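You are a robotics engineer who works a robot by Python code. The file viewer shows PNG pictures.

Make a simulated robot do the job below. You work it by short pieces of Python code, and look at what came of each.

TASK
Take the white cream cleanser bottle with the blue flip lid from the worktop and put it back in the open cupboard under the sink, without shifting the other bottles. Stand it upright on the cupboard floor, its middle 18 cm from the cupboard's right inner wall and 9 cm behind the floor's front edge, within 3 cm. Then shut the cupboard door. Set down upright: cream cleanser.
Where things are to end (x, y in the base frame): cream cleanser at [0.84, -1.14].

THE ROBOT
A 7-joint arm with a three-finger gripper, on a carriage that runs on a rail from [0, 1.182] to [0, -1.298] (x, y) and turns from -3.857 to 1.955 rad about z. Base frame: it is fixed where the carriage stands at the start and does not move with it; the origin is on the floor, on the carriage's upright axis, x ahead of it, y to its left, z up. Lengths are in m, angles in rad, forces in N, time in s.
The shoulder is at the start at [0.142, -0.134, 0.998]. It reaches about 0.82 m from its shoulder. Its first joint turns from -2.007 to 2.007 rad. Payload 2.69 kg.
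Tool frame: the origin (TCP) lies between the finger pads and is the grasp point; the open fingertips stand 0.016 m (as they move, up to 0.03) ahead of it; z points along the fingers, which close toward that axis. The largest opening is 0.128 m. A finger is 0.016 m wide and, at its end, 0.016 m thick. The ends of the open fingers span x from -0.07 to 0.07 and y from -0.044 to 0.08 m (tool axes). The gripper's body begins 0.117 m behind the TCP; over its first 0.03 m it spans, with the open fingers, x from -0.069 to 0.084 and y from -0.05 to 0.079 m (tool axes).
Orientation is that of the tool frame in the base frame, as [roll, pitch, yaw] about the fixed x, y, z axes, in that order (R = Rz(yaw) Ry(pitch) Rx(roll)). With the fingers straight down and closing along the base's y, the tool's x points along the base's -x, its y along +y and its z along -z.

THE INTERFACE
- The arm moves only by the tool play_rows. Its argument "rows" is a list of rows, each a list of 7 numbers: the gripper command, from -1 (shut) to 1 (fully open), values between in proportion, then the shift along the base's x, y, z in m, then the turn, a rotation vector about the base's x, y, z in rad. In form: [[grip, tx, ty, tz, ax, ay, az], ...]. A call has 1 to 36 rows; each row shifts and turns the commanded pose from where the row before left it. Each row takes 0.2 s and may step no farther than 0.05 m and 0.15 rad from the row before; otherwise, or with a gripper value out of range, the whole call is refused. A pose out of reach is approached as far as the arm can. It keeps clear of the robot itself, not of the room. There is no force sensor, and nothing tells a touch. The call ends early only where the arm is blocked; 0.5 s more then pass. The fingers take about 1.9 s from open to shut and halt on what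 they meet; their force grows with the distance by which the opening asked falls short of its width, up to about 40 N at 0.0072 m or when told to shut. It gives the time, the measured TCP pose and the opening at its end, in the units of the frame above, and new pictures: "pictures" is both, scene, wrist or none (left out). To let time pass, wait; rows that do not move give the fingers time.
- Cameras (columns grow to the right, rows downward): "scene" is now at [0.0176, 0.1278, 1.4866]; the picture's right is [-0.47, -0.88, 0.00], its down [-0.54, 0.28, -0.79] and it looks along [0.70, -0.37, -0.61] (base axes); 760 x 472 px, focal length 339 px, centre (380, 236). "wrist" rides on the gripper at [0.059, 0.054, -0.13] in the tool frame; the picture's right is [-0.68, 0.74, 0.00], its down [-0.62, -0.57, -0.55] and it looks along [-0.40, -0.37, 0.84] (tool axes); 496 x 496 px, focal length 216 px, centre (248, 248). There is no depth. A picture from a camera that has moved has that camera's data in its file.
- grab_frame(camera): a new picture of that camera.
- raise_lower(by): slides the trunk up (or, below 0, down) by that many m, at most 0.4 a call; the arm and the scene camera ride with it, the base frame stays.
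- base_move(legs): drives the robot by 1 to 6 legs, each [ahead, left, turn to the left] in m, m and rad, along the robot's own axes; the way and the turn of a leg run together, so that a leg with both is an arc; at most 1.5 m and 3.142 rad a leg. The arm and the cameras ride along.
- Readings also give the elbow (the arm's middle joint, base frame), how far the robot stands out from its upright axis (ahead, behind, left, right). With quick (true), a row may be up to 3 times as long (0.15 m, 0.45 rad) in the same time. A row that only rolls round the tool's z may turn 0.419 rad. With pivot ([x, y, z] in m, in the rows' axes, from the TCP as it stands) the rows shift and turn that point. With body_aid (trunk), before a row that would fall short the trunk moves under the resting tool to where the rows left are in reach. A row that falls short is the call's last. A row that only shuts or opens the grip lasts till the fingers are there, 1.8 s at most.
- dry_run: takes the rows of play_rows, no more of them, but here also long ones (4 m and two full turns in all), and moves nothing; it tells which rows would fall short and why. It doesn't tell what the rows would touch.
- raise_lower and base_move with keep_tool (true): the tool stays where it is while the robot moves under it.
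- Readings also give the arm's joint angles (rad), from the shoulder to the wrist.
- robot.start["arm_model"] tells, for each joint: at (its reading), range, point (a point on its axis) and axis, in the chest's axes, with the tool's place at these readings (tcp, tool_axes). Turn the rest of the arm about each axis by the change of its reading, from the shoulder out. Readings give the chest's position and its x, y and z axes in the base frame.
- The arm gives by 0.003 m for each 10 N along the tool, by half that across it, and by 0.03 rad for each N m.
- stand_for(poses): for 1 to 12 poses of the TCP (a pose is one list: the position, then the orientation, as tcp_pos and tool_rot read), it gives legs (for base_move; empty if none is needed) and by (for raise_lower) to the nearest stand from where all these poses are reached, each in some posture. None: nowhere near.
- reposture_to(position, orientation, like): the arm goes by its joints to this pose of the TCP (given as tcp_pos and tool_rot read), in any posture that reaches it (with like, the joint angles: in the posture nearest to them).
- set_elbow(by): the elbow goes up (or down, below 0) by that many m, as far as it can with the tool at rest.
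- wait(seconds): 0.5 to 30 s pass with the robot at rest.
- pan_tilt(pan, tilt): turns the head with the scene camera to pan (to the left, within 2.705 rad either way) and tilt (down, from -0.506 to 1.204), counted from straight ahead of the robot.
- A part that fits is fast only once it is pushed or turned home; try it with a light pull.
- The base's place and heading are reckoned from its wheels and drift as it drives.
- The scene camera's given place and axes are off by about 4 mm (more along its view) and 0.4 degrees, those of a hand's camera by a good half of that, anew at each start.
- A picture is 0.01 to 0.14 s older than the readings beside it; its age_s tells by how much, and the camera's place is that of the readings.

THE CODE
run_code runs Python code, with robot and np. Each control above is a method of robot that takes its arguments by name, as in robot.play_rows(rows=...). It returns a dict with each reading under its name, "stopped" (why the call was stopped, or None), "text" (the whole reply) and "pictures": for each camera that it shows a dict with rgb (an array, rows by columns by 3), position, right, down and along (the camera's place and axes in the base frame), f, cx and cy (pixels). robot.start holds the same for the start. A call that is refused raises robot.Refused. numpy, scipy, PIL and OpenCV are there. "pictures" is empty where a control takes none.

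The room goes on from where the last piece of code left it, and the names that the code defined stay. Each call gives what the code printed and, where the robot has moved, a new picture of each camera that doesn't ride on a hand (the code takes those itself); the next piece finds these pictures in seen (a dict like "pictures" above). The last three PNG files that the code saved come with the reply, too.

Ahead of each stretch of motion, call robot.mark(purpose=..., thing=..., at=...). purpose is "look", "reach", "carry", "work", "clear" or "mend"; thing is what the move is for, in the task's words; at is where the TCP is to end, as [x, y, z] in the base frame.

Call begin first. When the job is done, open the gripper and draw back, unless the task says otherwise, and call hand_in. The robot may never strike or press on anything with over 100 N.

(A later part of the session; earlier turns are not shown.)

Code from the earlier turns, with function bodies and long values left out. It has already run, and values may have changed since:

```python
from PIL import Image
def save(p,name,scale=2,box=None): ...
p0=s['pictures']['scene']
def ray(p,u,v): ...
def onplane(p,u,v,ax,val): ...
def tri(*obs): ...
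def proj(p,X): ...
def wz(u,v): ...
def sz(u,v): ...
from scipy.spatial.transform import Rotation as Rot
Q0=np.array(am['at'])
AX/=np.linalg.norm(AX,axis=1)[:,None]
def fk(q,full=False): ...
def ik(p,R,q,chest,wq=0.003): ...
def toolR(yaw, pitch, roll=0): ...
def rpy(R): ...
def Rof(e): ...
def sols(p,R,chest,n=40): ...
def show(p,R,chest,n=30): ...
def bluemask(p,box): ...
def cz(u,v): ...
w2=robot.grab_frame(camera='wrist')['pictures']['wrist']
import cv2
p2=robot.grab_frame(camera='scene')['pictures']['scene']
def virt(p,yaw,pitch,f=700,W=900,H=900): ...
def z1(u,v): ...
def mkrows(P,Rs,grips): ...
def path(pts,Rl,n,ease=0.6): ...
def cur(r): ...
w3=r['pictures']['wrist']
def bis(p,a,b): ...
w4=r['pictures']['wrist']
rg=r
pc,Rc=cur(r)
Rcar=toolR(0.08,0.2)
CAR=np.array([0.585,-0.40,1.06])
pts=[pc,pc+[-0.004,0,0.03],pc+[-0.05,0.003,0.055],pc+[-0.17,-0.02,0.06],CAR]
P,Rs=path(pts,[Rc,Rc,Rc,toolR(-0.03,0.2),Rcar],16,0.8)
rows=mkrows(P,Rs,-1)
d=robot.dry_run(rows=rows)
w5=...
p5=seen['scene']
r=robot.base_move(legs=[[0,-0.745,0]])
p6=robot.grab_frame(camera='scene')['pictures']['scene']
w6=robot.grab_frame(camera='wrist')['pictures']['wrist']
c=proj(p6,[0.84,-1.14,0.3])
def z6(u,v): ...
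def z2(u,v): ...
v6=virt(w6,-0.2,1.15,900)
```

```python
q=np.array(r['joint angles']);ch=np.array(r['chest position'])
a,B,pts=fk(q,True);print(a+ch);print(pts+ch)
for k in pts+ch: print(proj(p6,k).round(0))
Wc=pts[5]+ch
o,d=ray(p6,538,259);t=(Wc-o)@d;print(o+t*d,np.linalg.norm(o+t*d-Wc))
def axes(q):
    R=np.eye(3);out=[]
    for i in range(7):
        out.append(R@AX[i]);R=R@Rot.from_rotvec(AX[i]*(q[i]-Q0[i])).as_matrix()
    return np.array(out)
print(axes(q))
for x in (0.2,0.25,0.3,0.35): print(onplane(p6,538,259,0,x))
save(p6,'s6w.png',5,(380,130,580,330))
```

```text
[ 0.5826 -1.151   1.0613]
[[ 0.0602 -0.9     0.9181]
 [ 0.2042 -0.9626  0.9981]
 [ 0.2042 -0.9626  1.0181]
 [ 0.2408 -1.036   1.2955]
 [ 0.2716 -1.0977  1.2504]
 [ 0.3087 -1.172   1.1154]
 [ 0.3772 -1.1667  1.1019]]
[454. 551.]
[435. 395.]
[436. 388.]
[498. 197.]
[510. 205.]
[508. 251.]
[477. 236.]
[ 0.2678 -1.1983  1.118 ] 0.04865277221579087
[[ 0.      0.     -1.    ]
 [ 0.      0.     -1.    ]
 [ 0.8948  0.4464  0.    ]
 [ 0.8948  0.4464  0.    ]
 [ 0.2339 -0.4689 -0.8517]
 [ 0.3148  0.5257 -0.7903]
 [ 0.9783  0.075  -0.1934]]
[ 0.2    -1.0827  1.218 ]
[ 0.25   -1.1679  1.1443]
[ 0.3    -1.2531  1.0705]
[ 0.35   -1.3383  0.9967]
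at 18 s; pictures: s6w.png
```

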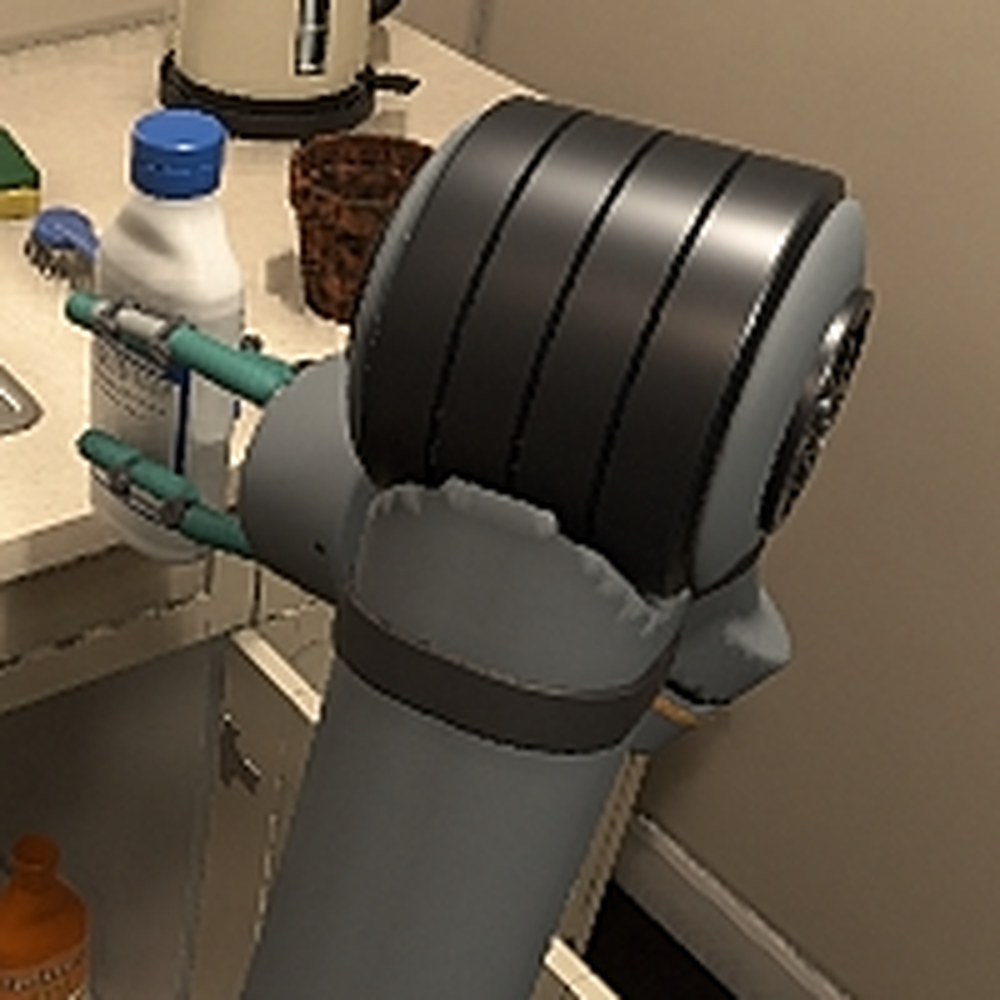

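```python
robot.mark(purpose='carry',thing='cream cleanser bottle',at=[0.583,-1.152,0.49])
r=robot.raise_lower(by=-0.4)
print(r['stopped'],r['tcp_pos'])
if r['stopped'] is None:
    r=robot.raise_lower(by=-0.17)
print(r['text'])
p7=robot.grab_frame(camera='scene')['pictures']['scene']
w7=robot.grab_frame(camera='wrist')['pictures']['wrist']
c=proj(p7,[0.80,-1.14,0.3]);print(c);b7=(int(c[0])-100,int(c[1])-90,int(c[0])+100,int(c[1])+90);print(b7)
save(p7,'s7z.png',5,b7)
v7=virt(w7,-0.1,0.65,600);save(v7,'v7.png',1)
```

```text
None [0.5841, -1.1528, 0.6591]
time_s: 25.8
tcp_pos: [0.5818, -1.1522, 0.491]
tool_rot: [3.122, -1.375, 0.097]
width: 0.0653
joint angles: [0.398, 0.716, 0.176, 2.426, -0.93, -1.433, -2.199]
elbow: [0.2389, -1.0379, 0.7256]
trunk travel left (down, up): [-0.064, 0.926]
robot x, y, heading: [0.0006, -0.9015, 0.001]
stands out: [0.618, 0.219, 2.292, 0.608]
chest position: [0.0008, -0.9017, 0.4495]
chest axes: [[1.0, -0.0002, -0.0007], [0.0002, 1.0, 0.0003], [0.0007, -0.0003, 1.0]]
head pan, tilt: [-0.485, 0.653]
[367.2136 225.439 ]
(267, 135, 467, 315)
at 26 s; pictures: scene, s7z.png, v7.png
```

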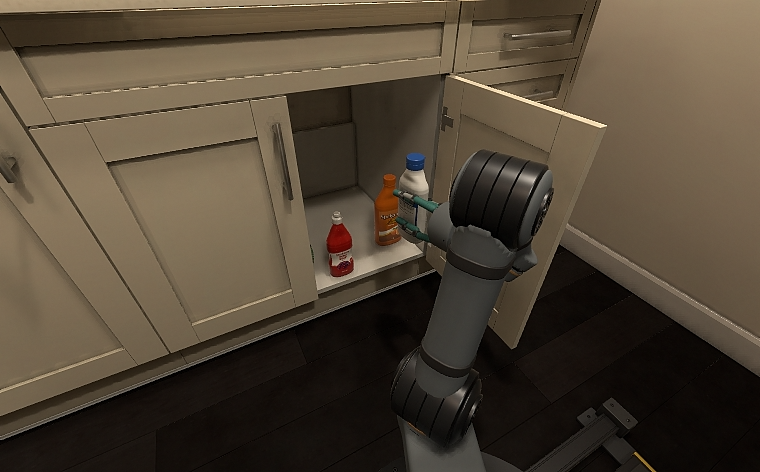

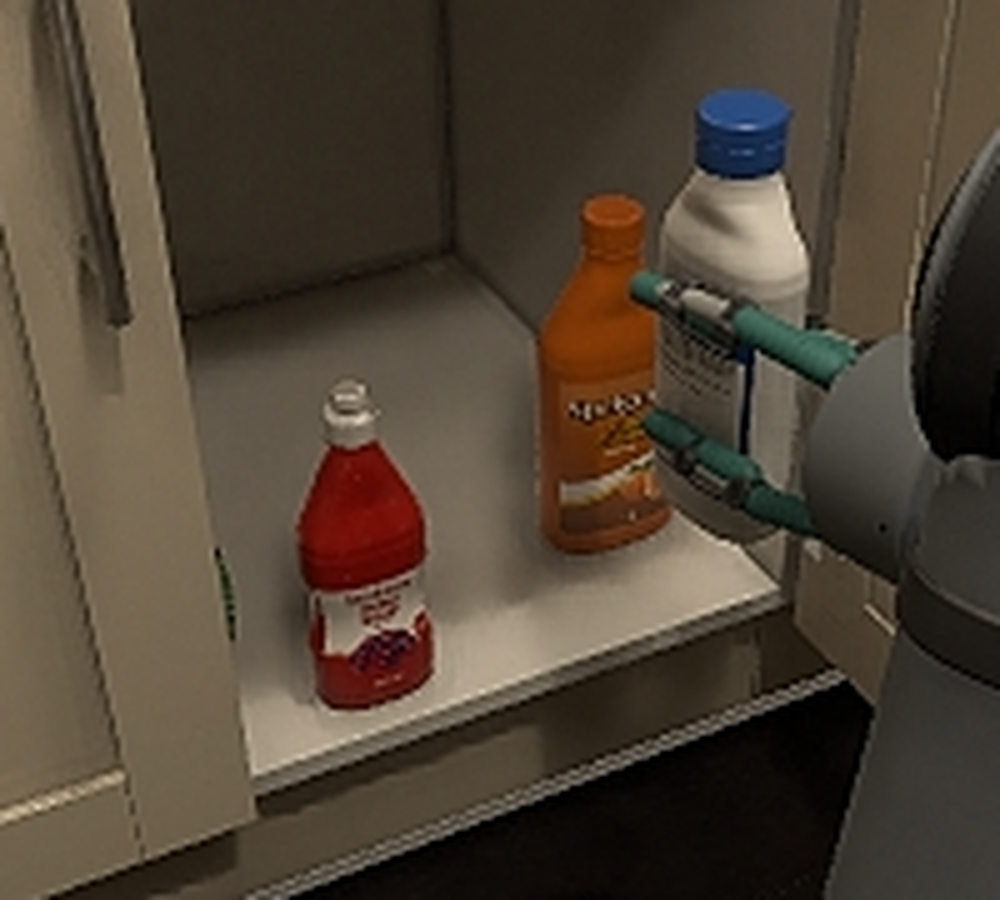

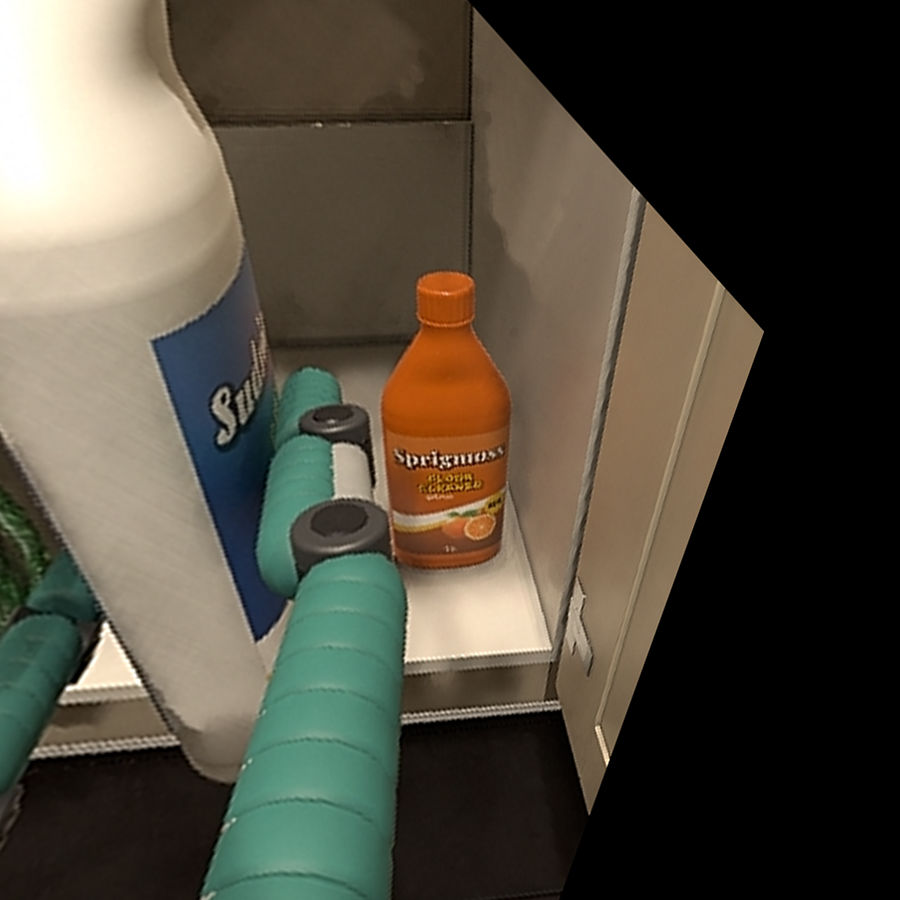

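```python
def z7(u,v): return (267+u/5,135+v/5)
X=tri((p6,*z6(738,553)),(p2,*z2(322,563)),(w6,470,326),(p7,*z7(781,588)),(v7,552,649));print('corner',X)
print('corner w-w',tri((v6,497,579),(v7,552,649)),'s-s',tri((p6,*z6(738,553)),(p7,*z7(781,588))),'s7-w7',tri((p7,*z7(781,588)),(v7,552,649)))
print('orange cap',tri((p6,*z6(605,302)),(p7,*z7(614,208)),(v7,446,282),(v6,404,391)))
print('red cap',tri((p6,*z6(411,492)),(p7,*z7(349,392))))
print('back corner',tri((p7,*z7(452,248)),(p6,*z6(452,248))) if 0 else '')
for z in (0.16,0.165,0.17,0.175):
    print(z,'edge',onplane(p7,*z7(252,780),2,z),onplane(p7,*z7(781,588),2,z),onplane(v7,552,649,2,z),onplane(v7,85,688,2,z),'back',onplane(p7,*z7(452,248),2,z))
    print('  red',onplane(p7,*z7(317,690),2,z),onplane(p7,*z7(350,710),2,z),onplane(p7,*z7(433,675),2,z),'orange',onplane(v7,398,560,2,z),onplane(v7,448,569,2,z),onplane(v7,500,553,2,z))
# red bottle's right outline
for uv in ((425,540),(433,640),(298,530)): print(onplane(p7,*z7(*uv),0,0.78))
print('orange sides',onplane(v7,382,410,0,0.853),onplane(v7,511,410,0,0.853))
# held bottle: cap from both cameras
pc,Rc=cur(r)
vv=virt(w7,0.43,0.0,400);save(vv,'vv.png',1)
print('cap ray',onplane(p7,*z7(743,108),2,pc[2]+0.126))
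pg,Rg0=cur(rg);print(pg,rpy(Rg0))
```

```text
corner (array([ 0.7351, -1.3208,  0.1664]), [0.0015, 0.0014, 0.0042, 0.0016, 0.0025])
corner w-w (array([ 0.733 , -1.3196,  0.173 ]), [0.0014, 0.0014]) s-s (array([ 0.7396, -1.3228,  0.1617]), [0.0004, 0.0004]) s7-w7 (array([ 0.7391, -1.3211,  0.1634]), [0.0007, 0.0007])
orange cap (array([ 0.8549, -1.2489,  0.4184]), [0.0019, 0.0003, 0.0009, 0.0011])
red cap (array([ 0.7757, -1.0353,  0.392 ]), [0.0003, 0.0003])
back corner 
0.16 edge [ 0.7404 -0.9386  0.16  ] [ 0.7415 -1.3237  0.16  ] [ 0.7421 -1.3217  0.16  ] [ 0.744  -0.9668  0.16  ] back [ 1.2877 -1.3249  0.16  ]
  red [ 0.7959 -1.0023  0.16  ] [ 0.7689 -1.0142  0.16  ] [ 0.7739 -1.0743  0.16  ] orange [ 0.8482 -1.2034  0.16  ] [ 0.8329 -1.2479  0.16  ] [ 0.8474 -1.2978  0.16  ]
0.165 edge [ 0.7356 -0.9375  0.165 ] [ 0.7367 -1.3201  0.165 ] [ 0.7388 -1.3204  0.165 ] [ 0.7407 -0.9698  0.165 ] back [ 1.2793 -1.3213  0.165 ]
  red [ 0.7908 -1.0007  0.165 ] [ 0.764  -1.0126  0.165 ] [ 0.7689 -1.0723  0.165 ] orange [ 0.8436 -1.2035  0.165 ] [ 0.8285 -1.2475  0.165 ] [ 0.8428 -1.2967  0.165 ]
0.17 edge [ 0.7308 -0.9364  0.17  ] [ 0.732  -1.3165  0.17  ] [ 0.7355 -1.3191  0.17  ] [ 0.7374 -0.9728  0.17  ] back [ 1.2709 -1.3176  0.17  ]
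  red [ 0.7857 -0.9992  0.17  ] [ 0.759 -1.011  0.17 ] [ 0.7639 -1.0703  0.17  ] orange [ 0.839  -1.2036  0.17  ] [ 0.8241 -1.2471  0.17  ] [ 0.8383 -1.2957  0.17  ]
0.175 edge [ 0.7261 -0.9354  0.175 ] [ 0.7272 -1.3128  0.175 ] [ 0.7322 -1.3178  0.175 ] [ 0.734  -0.9758  0.175 ] back [ 1.2626 -1.314   0.175 ]
  red [ 0.7805 -0.9977  0.175 ] [ 0.7541 -1.0094  0.175 ] [ 0.7589 -1.0683  0.175 ] orange [ 0.8344 -1.2038  0.175 ] [ 0.8197 -1.2466  0.175 ] [ 0.8337 -1.2947  0.175 ]
[ 0.78   -1.0772  0.2672]
[ 0.78   -1.0783  0.184 ]
[ 0.78   -0.9979  0.3042]
orange sides [ 0.853  -1.1999  0.3213] [ 0.853  -1.2995  0.3147]
cap ray [ 0.576  -1.1523  0.617 ]
[ 0.9415 -0.2443  1.0033] [-3.121 -1.368 -0.097]
at 26 s; pictures: vv.png
```

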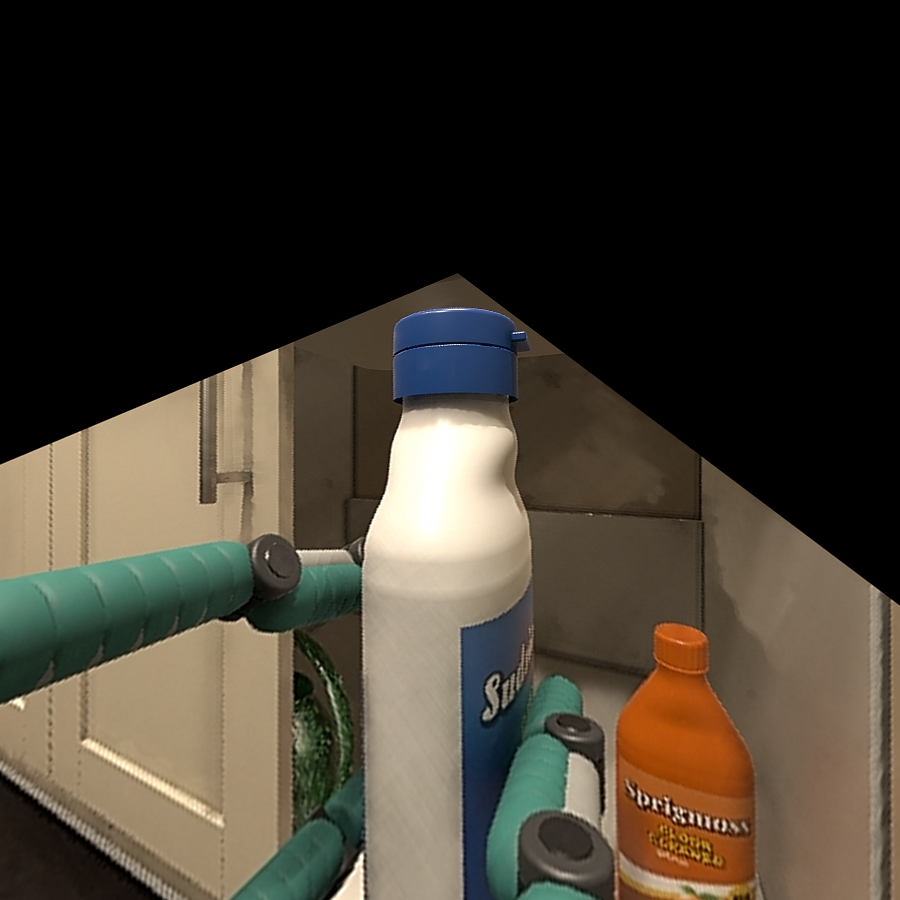

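```python
def toolcam(p,rr):
    pc,Rc=cur(rr);q=dict(p)
    q['position']=Rc.T@(p['position']-pc)
    for k in ('right','down','along'): q[k]=Rc.T@p[k]
    return q
tc=toolcam(w7,r);print(tc['position'])
print('held')
for n,uv,x in (('tip',(570,356),0.0),('tip outer',(592,368),0.0),('dist knuckle',(603,378),0.01),('dist edge',(628,378),0.01),('dist edge low',(628,392),0.0),('link outer',(650,412),0),('prox knuckle',(646,445),0.012),('prox edge',(682,440),0.012),('prox link outer',(745,520),0.0),('prox link outer2',(890,820),0.0),('prox link inner',(700,760),0)):
    print(n,onplane(tc,uv[0]/2,uv[1]/2,0,x))
print('open')
for n,uv,x in (('tip',(655,300),0.0),('dist knuckle',(728,306),0.01),('dist edge',(762,292),0.01),('prox knuckle',(862,355),0.012),('prox edge',(925,335),0.012),('link outer',(968,420),0)):
    print(n,onplane(tc,uv[0]/2,uv[1]/2,0,x))
save(w7,'w7z.png',5,(230,150,430,350))
```

```text
[ 0.0571  0.0524 -0.1309]
held
tip [-0.      0.0414  0.0499]
tip outer [0.     0.0463 0.0225]
dist knuckle [ 0.01    0.0484 -0.0157]
dist edge [ 0.01    0.0533 -0.0259]
dist edge low [ 0.      0.0512 -0.0113]
link outer [ 0.      0.0526 -0.0284]
prox knuckle [ 0.012   0.0485 -0.0591]
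prox edge [ 0.012   0.0538 -0.0643]
prox link outer [-0.      0.0539 -0.0753]
prox link outer2 [ 0.      0.0476 -0.1145]
prox link inner [ 0.      0.0332 -0.1048]
open
tip [0.     0.0764 0.035 ]
dist knuckle [ 0.01    0.0783 -0.0286]
dist edge [ 0.01    0.0835 -0.0334]
prox knuckle [ 0.012   0.0778 -0.0719]
prox edge [ 0.012   0.0828 -0.0754]
link outer [ 0.      0.0818 -0.0794]
at 26 s; pictures: w7z.png
```

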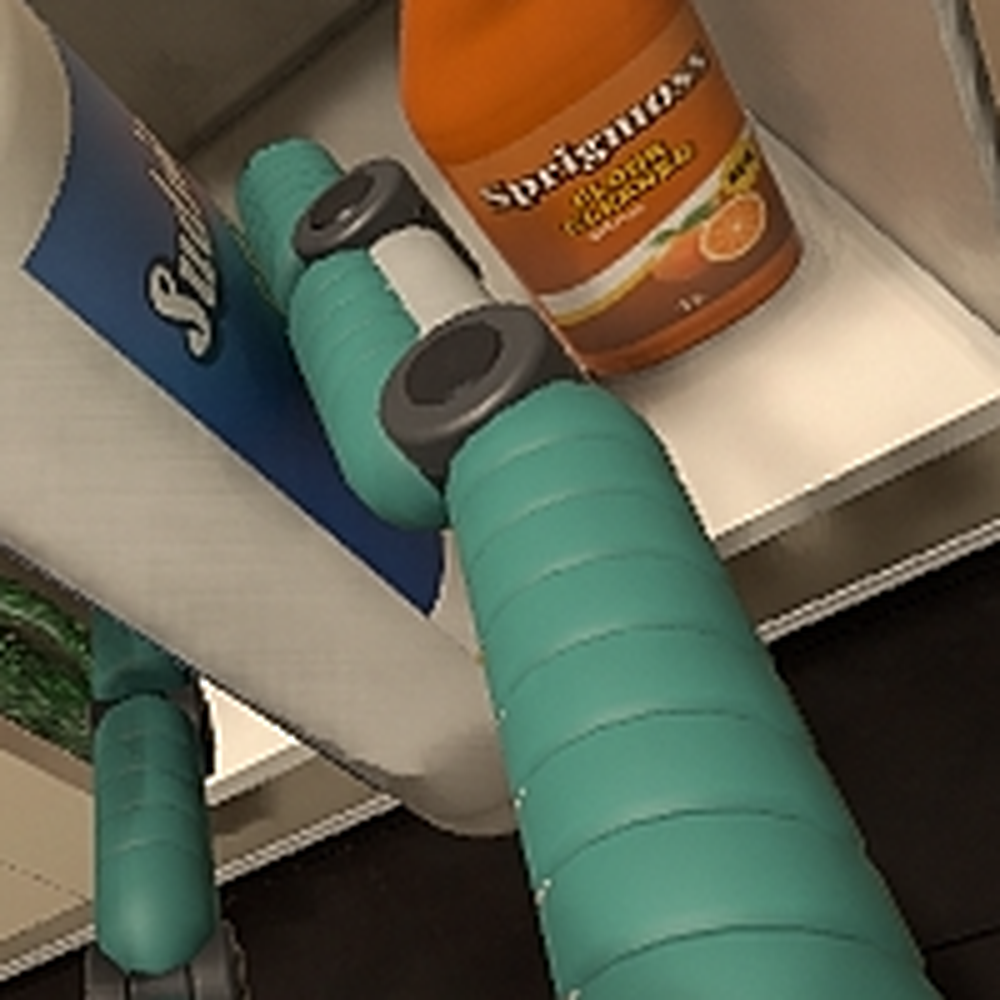

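```python
def ortho(p,z,x0,x1,y0,y1,res=0.0005):
    xs=np.arange(x1,x0,-res);ys=np.arange(y1,y0,-res)
    Y,X=np.meshgrid(ys,xs);D=np.stack([X,Y,np.full_like(X,z)],-1)-p['position']
    zz=D@p['along'];mu=p['cx']+p['f']*(D@p['right'])/zz-.5;mv=p['cy']+p['f']*(D@p['down'])/zz-.5
    return cv2.remap(p['rgb'].astype(np.uint8),mu.astype(np.float32),mv.astype(np.float32),cv2.INTER_CUBIC)
ims=[ortho(p,0.912,0.85,1.2,-0.48,-0.2,0.0007) for p in (w2,w3,w5,p5)]
Image.fromarray(np.hstack(ims)).save('o.png')
print(tri((w2,369,128.5),(w3,448.5,105),(w5,433/1.5,217/1.5)))
# worktop front edge, seen from w2, w5, w6
for z in (0.905,0.91,0.915,0.92):
    print(z,onplane(w5,600/1.5,305/1.5,2,z),onplane(w6,900/2,352/2,2,z),onplane(v6,500,148,2,z),onplane(p2,290,267.3,2,z))
```

```text
(array([ 1.0208, -0.4455,  0.9087]), [0.0013, 0.0049, 0.0037])
0.905 [ 0.678  -0.5191  0.905 ] [ 0.6758 -1.3188  0.905 ] [ 0.6824 -1.275   0.905 ] [ 0.6813 -0.1169  0.905 ]
0.91 [ 0.6737 -0.518   0.91  ] [ 0.6715 -1.3166  0.91  ] [ 0.6779 -1.2737  0.91  ] [ 0.6756 -0.1161  0.91  ]
0.915 [ 0.6693 -0.5168  0.915 ] [ 0.6672 -1.3144  0.915 ] [ 0.6735 -1.2724  0.915 ] [ 0.6699 -0.1153  0.915 ]
0.92 [ 0.6649 -0.5157  0.92  ] [ 0.6629 -1.3122  0.92  ] [ 0.6691 -1.2712  0.92  ] [ 0.6642 -0.1145  0.92  ]
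at 26 s; pictures: o.png
```

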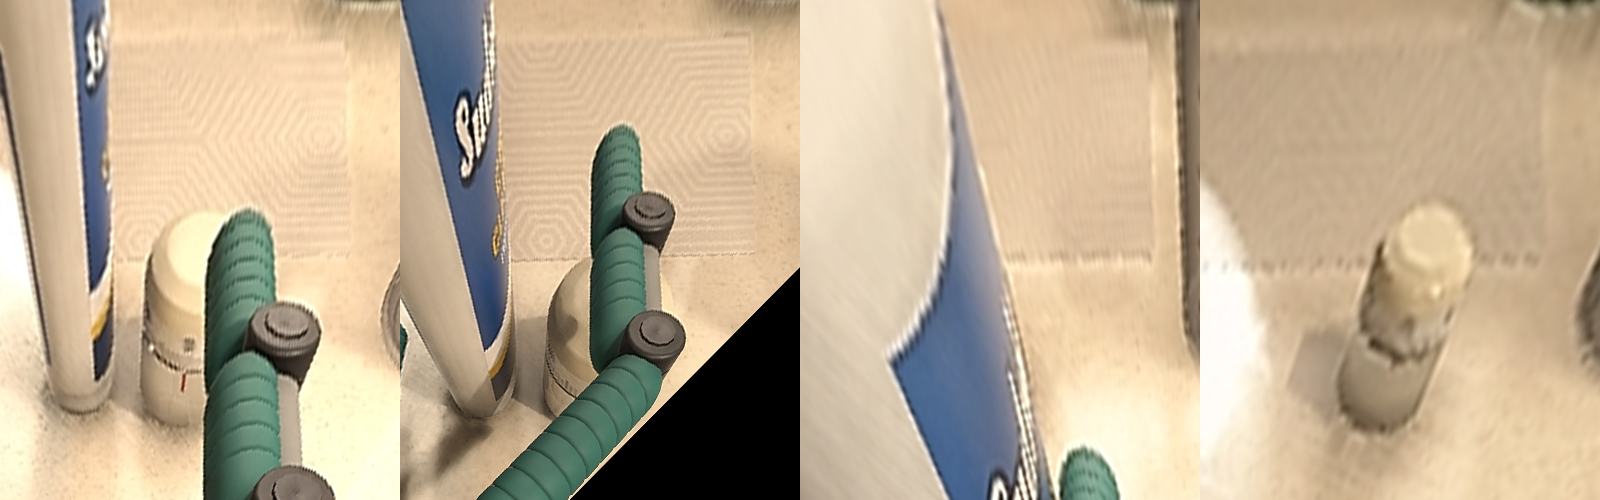

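```python
def heading(R): return np.arctan2(R[1,2],R[0,2])
def Rz(a): return Rot.from_rotvec([0,0,a]).as_matrix()
PSI=0.2
Rpl=Rz(PSI-heading(Rg0))@Rg0
off=Rg0.T@(np.array([0.9485,-0.2555,pg[2]])-pg)   # bottle axis in the tool frame
Bt=np.array([0.833,-1.1375,0.259])
PL=Bt-Rpl@off;print(off,PL)
h=np.array([np.cos(PSI),np.sin(PSI),0])
pc,Rc=cur(r)
HOV=PL+[0,0,0.012]
pts=[pc,np.array([0.615,-1.156,0.375]),PL-0.14*h+[0,0,0.04],PL-0.07*h+[0,0,0.022],HOV]
P,Rs=path(pts,[Rc,Rz(-0.06)@Rpl,Rpl,Rpl,Rpl],18,0.85)
rows=mkrows(P,Rs,-1);print(P.round(3))
d=robot.dry_run(rows=rows);print(d['text'])
if 'every row' in d['text']:
    robot.mark(purpose='carry',thing='cream cleanser bottle',at=PL.tolist())
    r=robot.play_rows(rows=rows,pictures='both')
    print(r['text'])
    w8=r['pictures']['wrist'];p8=r['pictures']['scene']
    save(p8,'s8z.png',5,b7)
    v8=virt(w8,0.25,0.5,450);save(v8,'v8.png',1)
```

```text
[0.0016 0.0106 0.0077] [ 0.8232 -1.1286  0.259 ]
[[ 0.582 -1.152  0.491]
 [ 0.582 -1.152  0.485]
 [ 0.583 -1.153  0.475]
 [ 0.586 -1.154  0.46 ]
 [ 0.59  -1.154  0.441]
 [ 0.596 -1.155  0.42 ]
 [ 0.605 -1.156  0.397]
 [ 0.616 -1.156  0.374]
 [ 0.63  -1.156  0.349]
 [ 0.651 -1.156  0.325]
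 [ 0.674 -1.156  0.306]
 [ 0.698 -1.155  0.294]
 [ 0.726 -1.149  0.287]
 [ 0.752 -1.143  0.282]
 [ 0.774 -1.139  0.278]
 [ 0.793 -1.135  0.275]
 [ 0.807 -1.132  0.273]
 [ 0.818 -1.13   0.272]
 [ 0.823 -1.129  0.271]]
every row is in reach
time_s: 30.4
tcp_pos: [0.8224, -1.1285, 0.2694]
tool_rot: [-3.11, -1.367, 0.168]
width: 0.0653
joint angles: [0.255, 0.363, 1.213, 1.449, -0.614, -1.248, -2.393]
elbow: [0.4427, -1.1043, 0.5171]
joints allow a turn about the tool's z of: [5.411, -1.571]
trunk travel left (down, up): [-0.064, 0.926]
robot x, y, heading: [0.0006, -0.9015, 0.001]
stands out: [0.862, 0.219, 2.292, 0.608]
chest position: [0.0009, -0.9017, 0.4495]
chest axes: [[1.0, -0.0002, -0.0008], [0.0002, 1.0, 0.0002], [0.0008, -0.0002, 1.0]]
head pan, tilt: [-0.485, 0.653]
at 30 s; pictures: scene, s8z.png, v8.png
```

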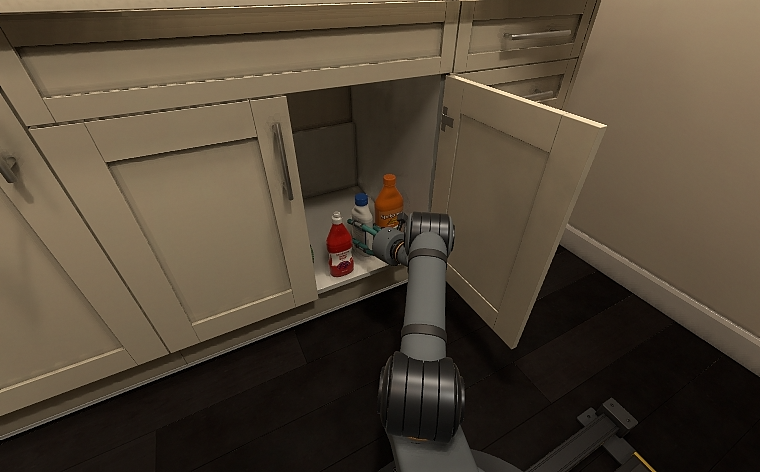

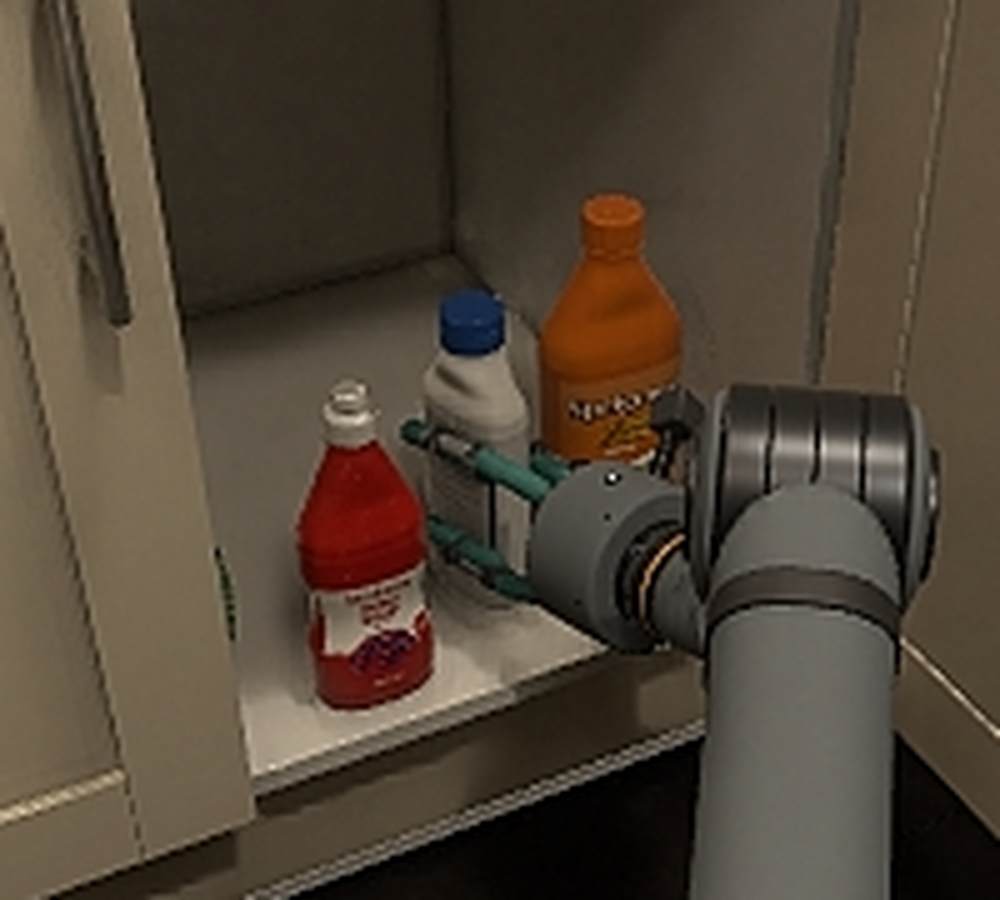

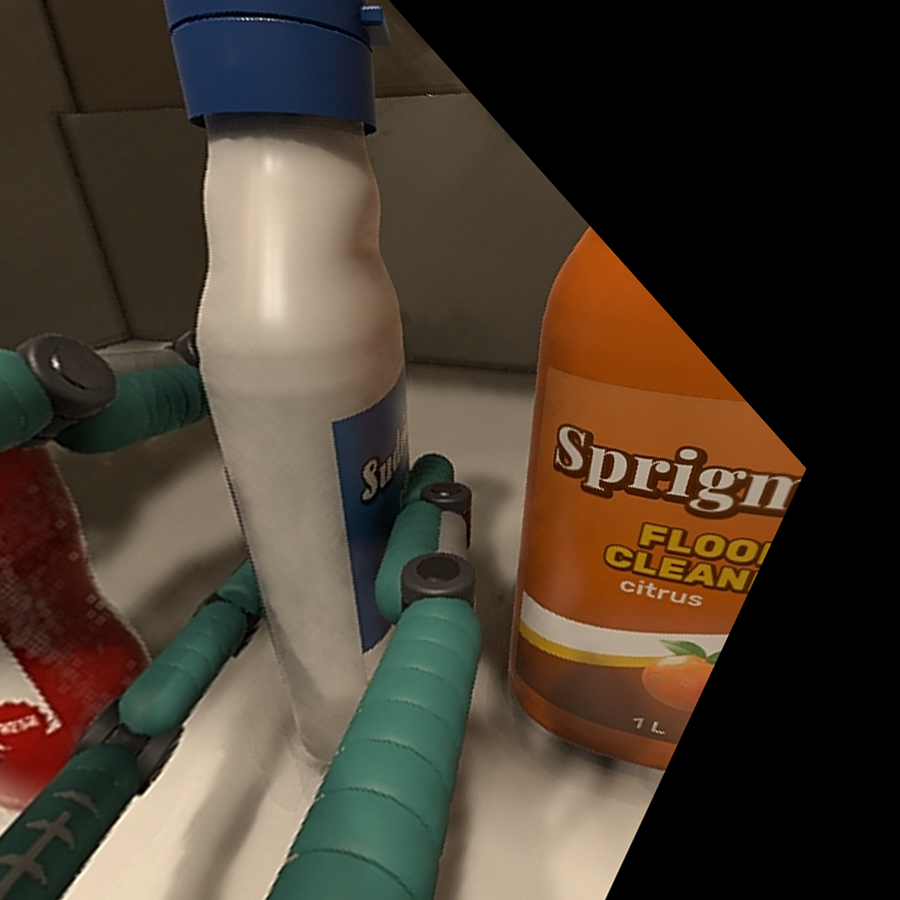

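```python
pc,Rc=cur(r)
print(Rot.from_matrix(Rpl@Rc.T).as_rotvec())
P,Rs=path([pc,PL+[0,0,-0.0035]],[Rc,Rpl],4,0.7)
robot.mark(purpose='carry',thing='cream cleanser bottle',at=PL.tolist())
r=robot.play_rows(rows=mkrows(P,Rs,-1),pictures='both')
print(r['text'])
w9=r['pictures']['wrist'];p9=r['pictures']['scene']
save(w8,'w8z.png',4,(230,220,430,420));save(w9,'w9z.png',4,(230,220,430,420))
save(p9,'s9z.png',10,(325,185,405,285))
```

```text
[-0.002  -0.0014  0.0002]
time_s: 31.4
tcp_pos: [0.8246, -1.1282, 0.262]
tool_rot: [-3.135, -1.373, 0.193]
width: 0.0653
joint angles: [0.255, 0.361, 1.244, 1.428, -0.604, -1.257, -2.405]
elbow: [0.4429, -1.1052, 0.5106]
joints allow a turn about the tool's z of: [5.411, -1.396]
trunk travel left (down, up): [-0.064, 0.926]
robot x, y, heading: [0.0006, -0.9015, 0.001]
stands out: [0.863, 0.219, 2.292, 0.608]
chest position: [0.0004, -0.9016, 0.4497]
chest axes: [[1.0, -0.0002, 0.0006], [0.0002, 1.0, -0.0002], [-0.0006, 0.0002, 1.0]]
head pan, tilt: [-0.485, 0.653]
at 31 s; pictures: scene, w8z.png, w9z.png, s9z.png
```

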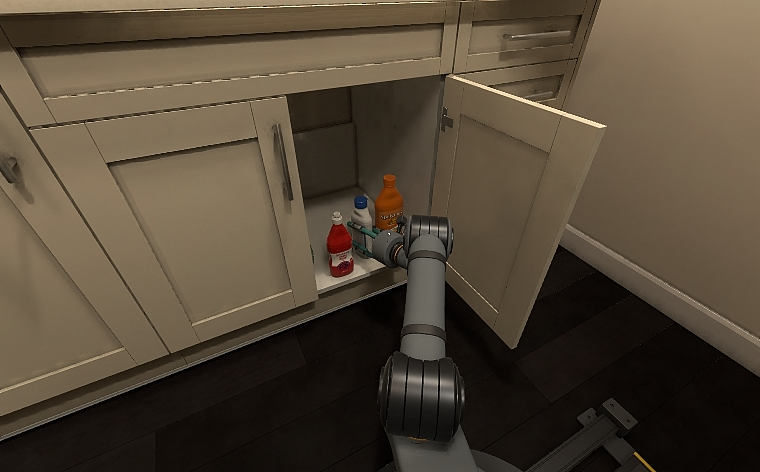

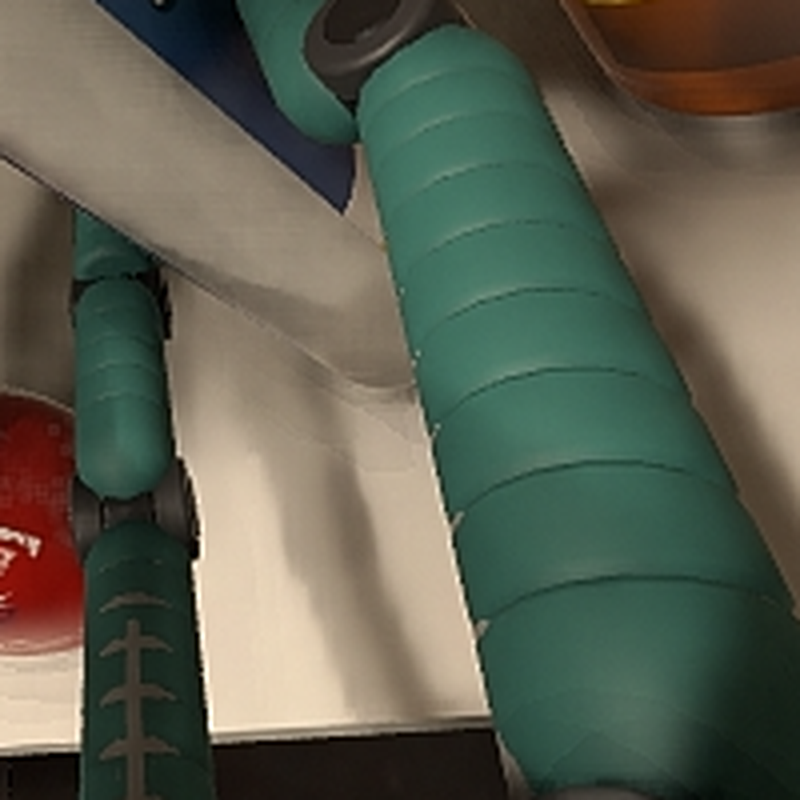

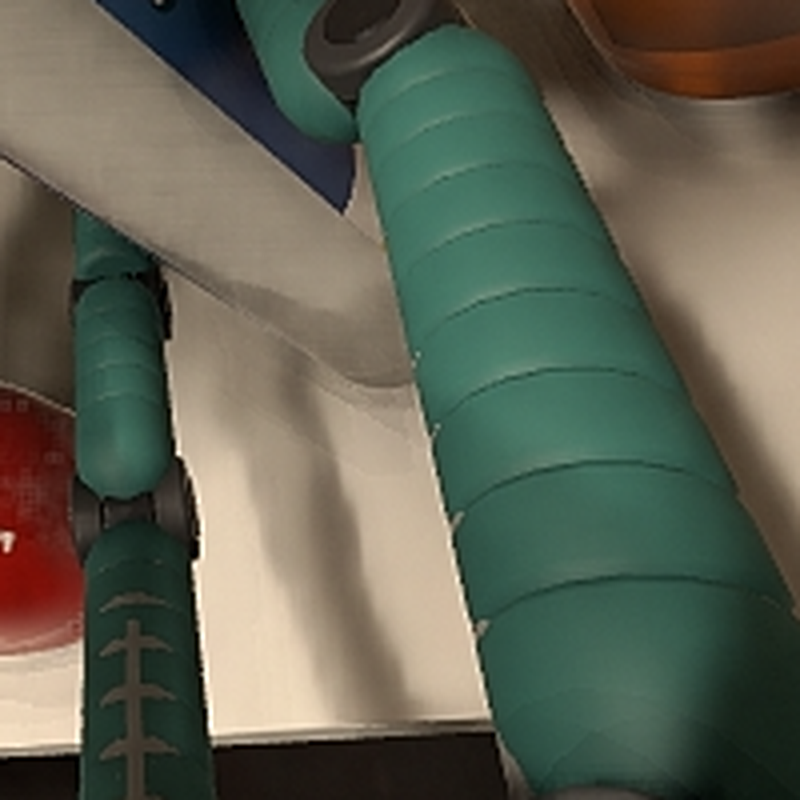

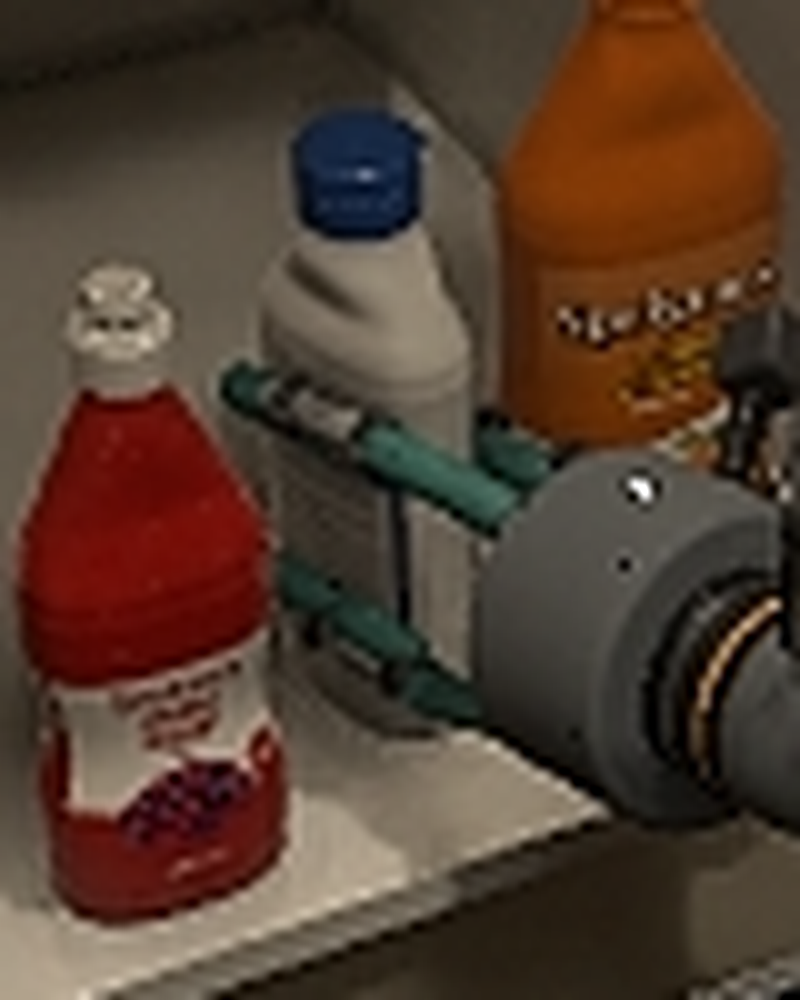

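```python
robot.mark(purpose='clear',thing='cream cleanser bottle',at=[0.66,-1.16,0.30])
r=robot.play_rows(rows=[[0.33,0,0,0,0,0,0]],pictures='both')
print(r['text'])
w10=r['pictures']['wrist'];p10=r['pictures']['scene']
v10=virt(w10,0.25,0.5,450);save(v10,'v10.png',1)
save(p10,'s10z.png',10,(325,185,405,285))
```

```text
time_s: 32.8
tcp_pos: [0.824, -1.128, 0.2565]
tool_rot: [-3.133, -1.371, 0.191]
width: 0.0857
joint angles: [0.255, 0.36, 1.26, 1.415, -0.6, -1.258, -2.409]
elbow: [0.4443, -1.1045, 0.5039]
joints allow a turn about the tool's z of: [5.411, -1.396]
trunk travel left (down, up): [-0.064, 0.926]
robot x, y, heading: [0.0006, -0.9015, 0.001]
stands out: [0.863, 0.218, 2.292, 0.608]
chest position: [0.0006, -0.9016, 0.4495]
chest axes: [[1.0, -0.0002, -0.0001], [0.0002, 1.0, 0.0], [0.0001, 0.0, 1.0]]
head pan, tilt: [-0.485, 0.653]
at 33 s; pictures: scene, v10.png, s10z.png
```

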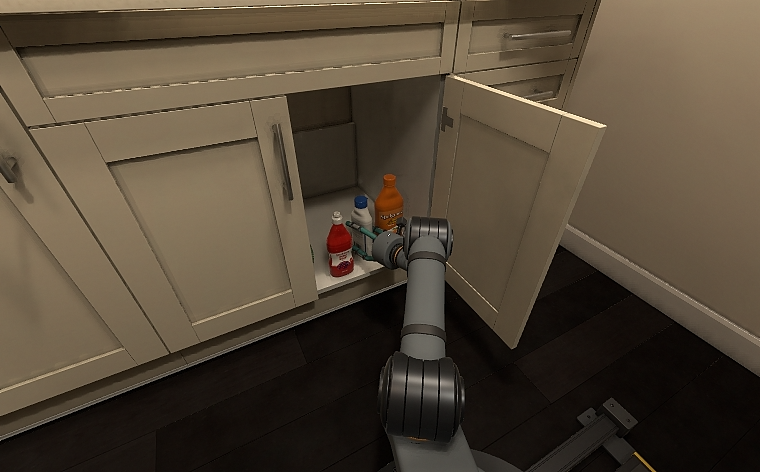

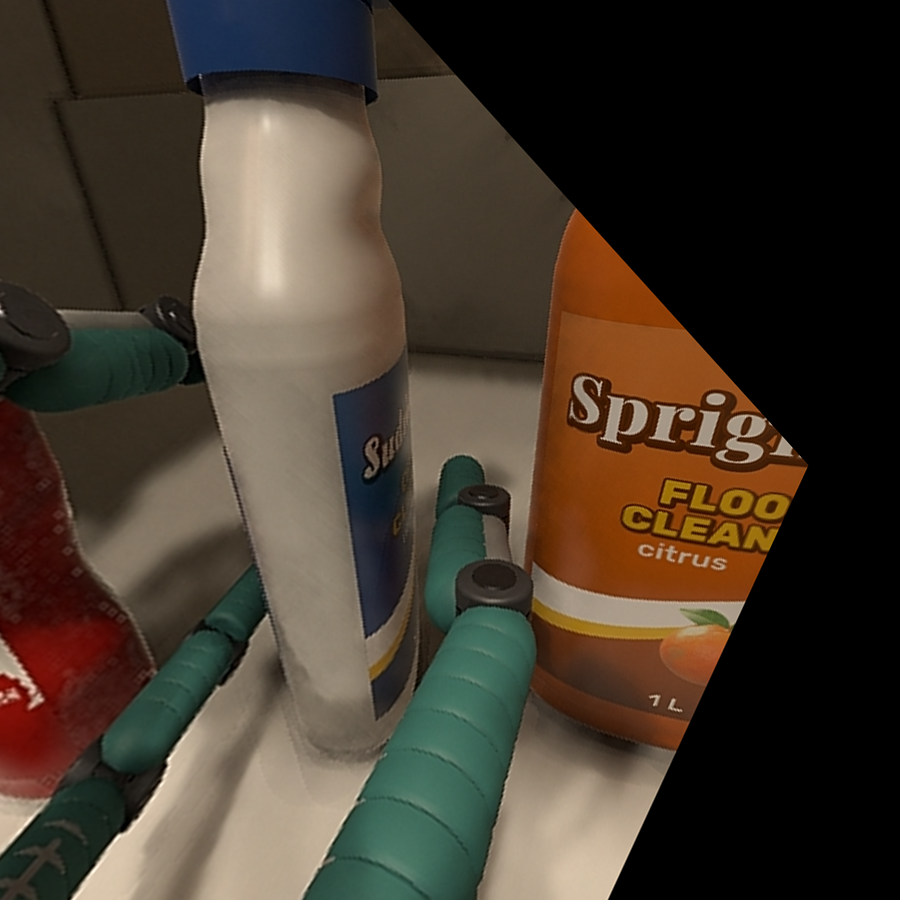

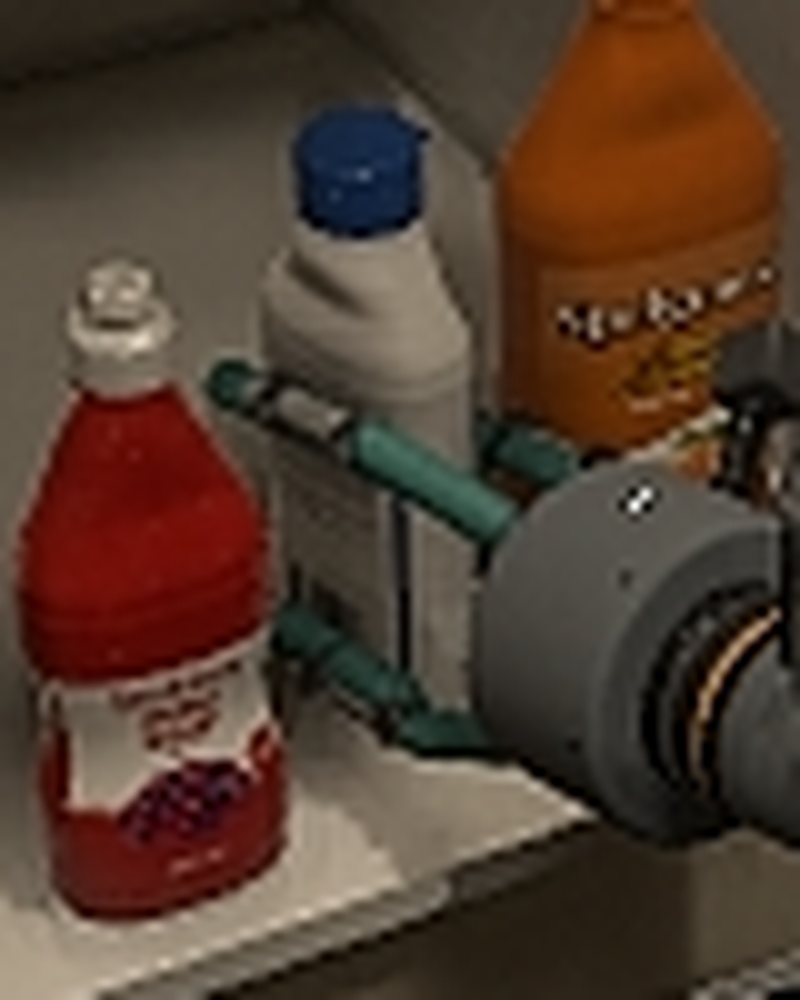

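```python
save(p10,'s10d.png',8,(540,90,640,170))
save(p10,'s10e.png',8,(420,55,520,135))
save(p10,'s10f.png',8,(470,290,570,370))
print('outer free top',tri((p10,606.5,126),(p6,440+465/6,290+322/6),(p2,*z2(1049,381))))
print('inner free top',tri((p10,600.5,128.3),(p6,440+437/6,290+341/6),(p2,*z2(1037,391))))
print('inner hinge top',tri((p10,446.5,75.5),(p6,*z6(803,92)),(p2,*z2(527,118)),(v6,553,317)))
print('outer hinge top',tri((p10,452,74),(p6,*z6(820,85)),(v6,581,313)))
print('left door corner top',tri((p10,286,95.5),(p6,*z6(262,285)),(p2,*z2(185,238))))
print('left door corner bot',tri((p10,*z7(255,820)),(p6,*z6(340,785)),(p2,*z2(50,722))))
print('left handle bot',tri((p10,*z7(120,322)),(p6,*z6(263,565))),'top',tri((p10,277,124.5),(p6,*z6(233,390))))
```

```text
outer free top (array([ 0.3171, -1.3323,  0.7334]), [0.0003, 0.0006, 0.0009])
inner free top (array([ 0.3155, -1.3148,  0.7331]), [0.0002, 0.001, 0.0011])
inner hinge top (array([ 0.714 , -1.3194,  0.7309]), [0.0022, 0.0017, 0.0034, 0.0032])
outer hinge top (array([ 0.7136, -1.3338,  0.7336]), [0.0015, 0.0034, 0.0022])
left door corner top (array([ 0.7124, -0.9324,  0.735 ]), [0.0008, 0.0006, 0.0013])
left door corner bot (array([ 0.7085, -0.9297,  0.1617]), [0.0009, 0.0004, 0.0012])
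left handle bot (array([ 0.6715, -0.8965,  0.5328]), [0.0012, 0.0012]) top (array([ 0.6801, -0.8989,  0.6945]), [0.0002, 0.0002])
at 33 s; pictures: s10d.png, s10e.png, s10f.png
```

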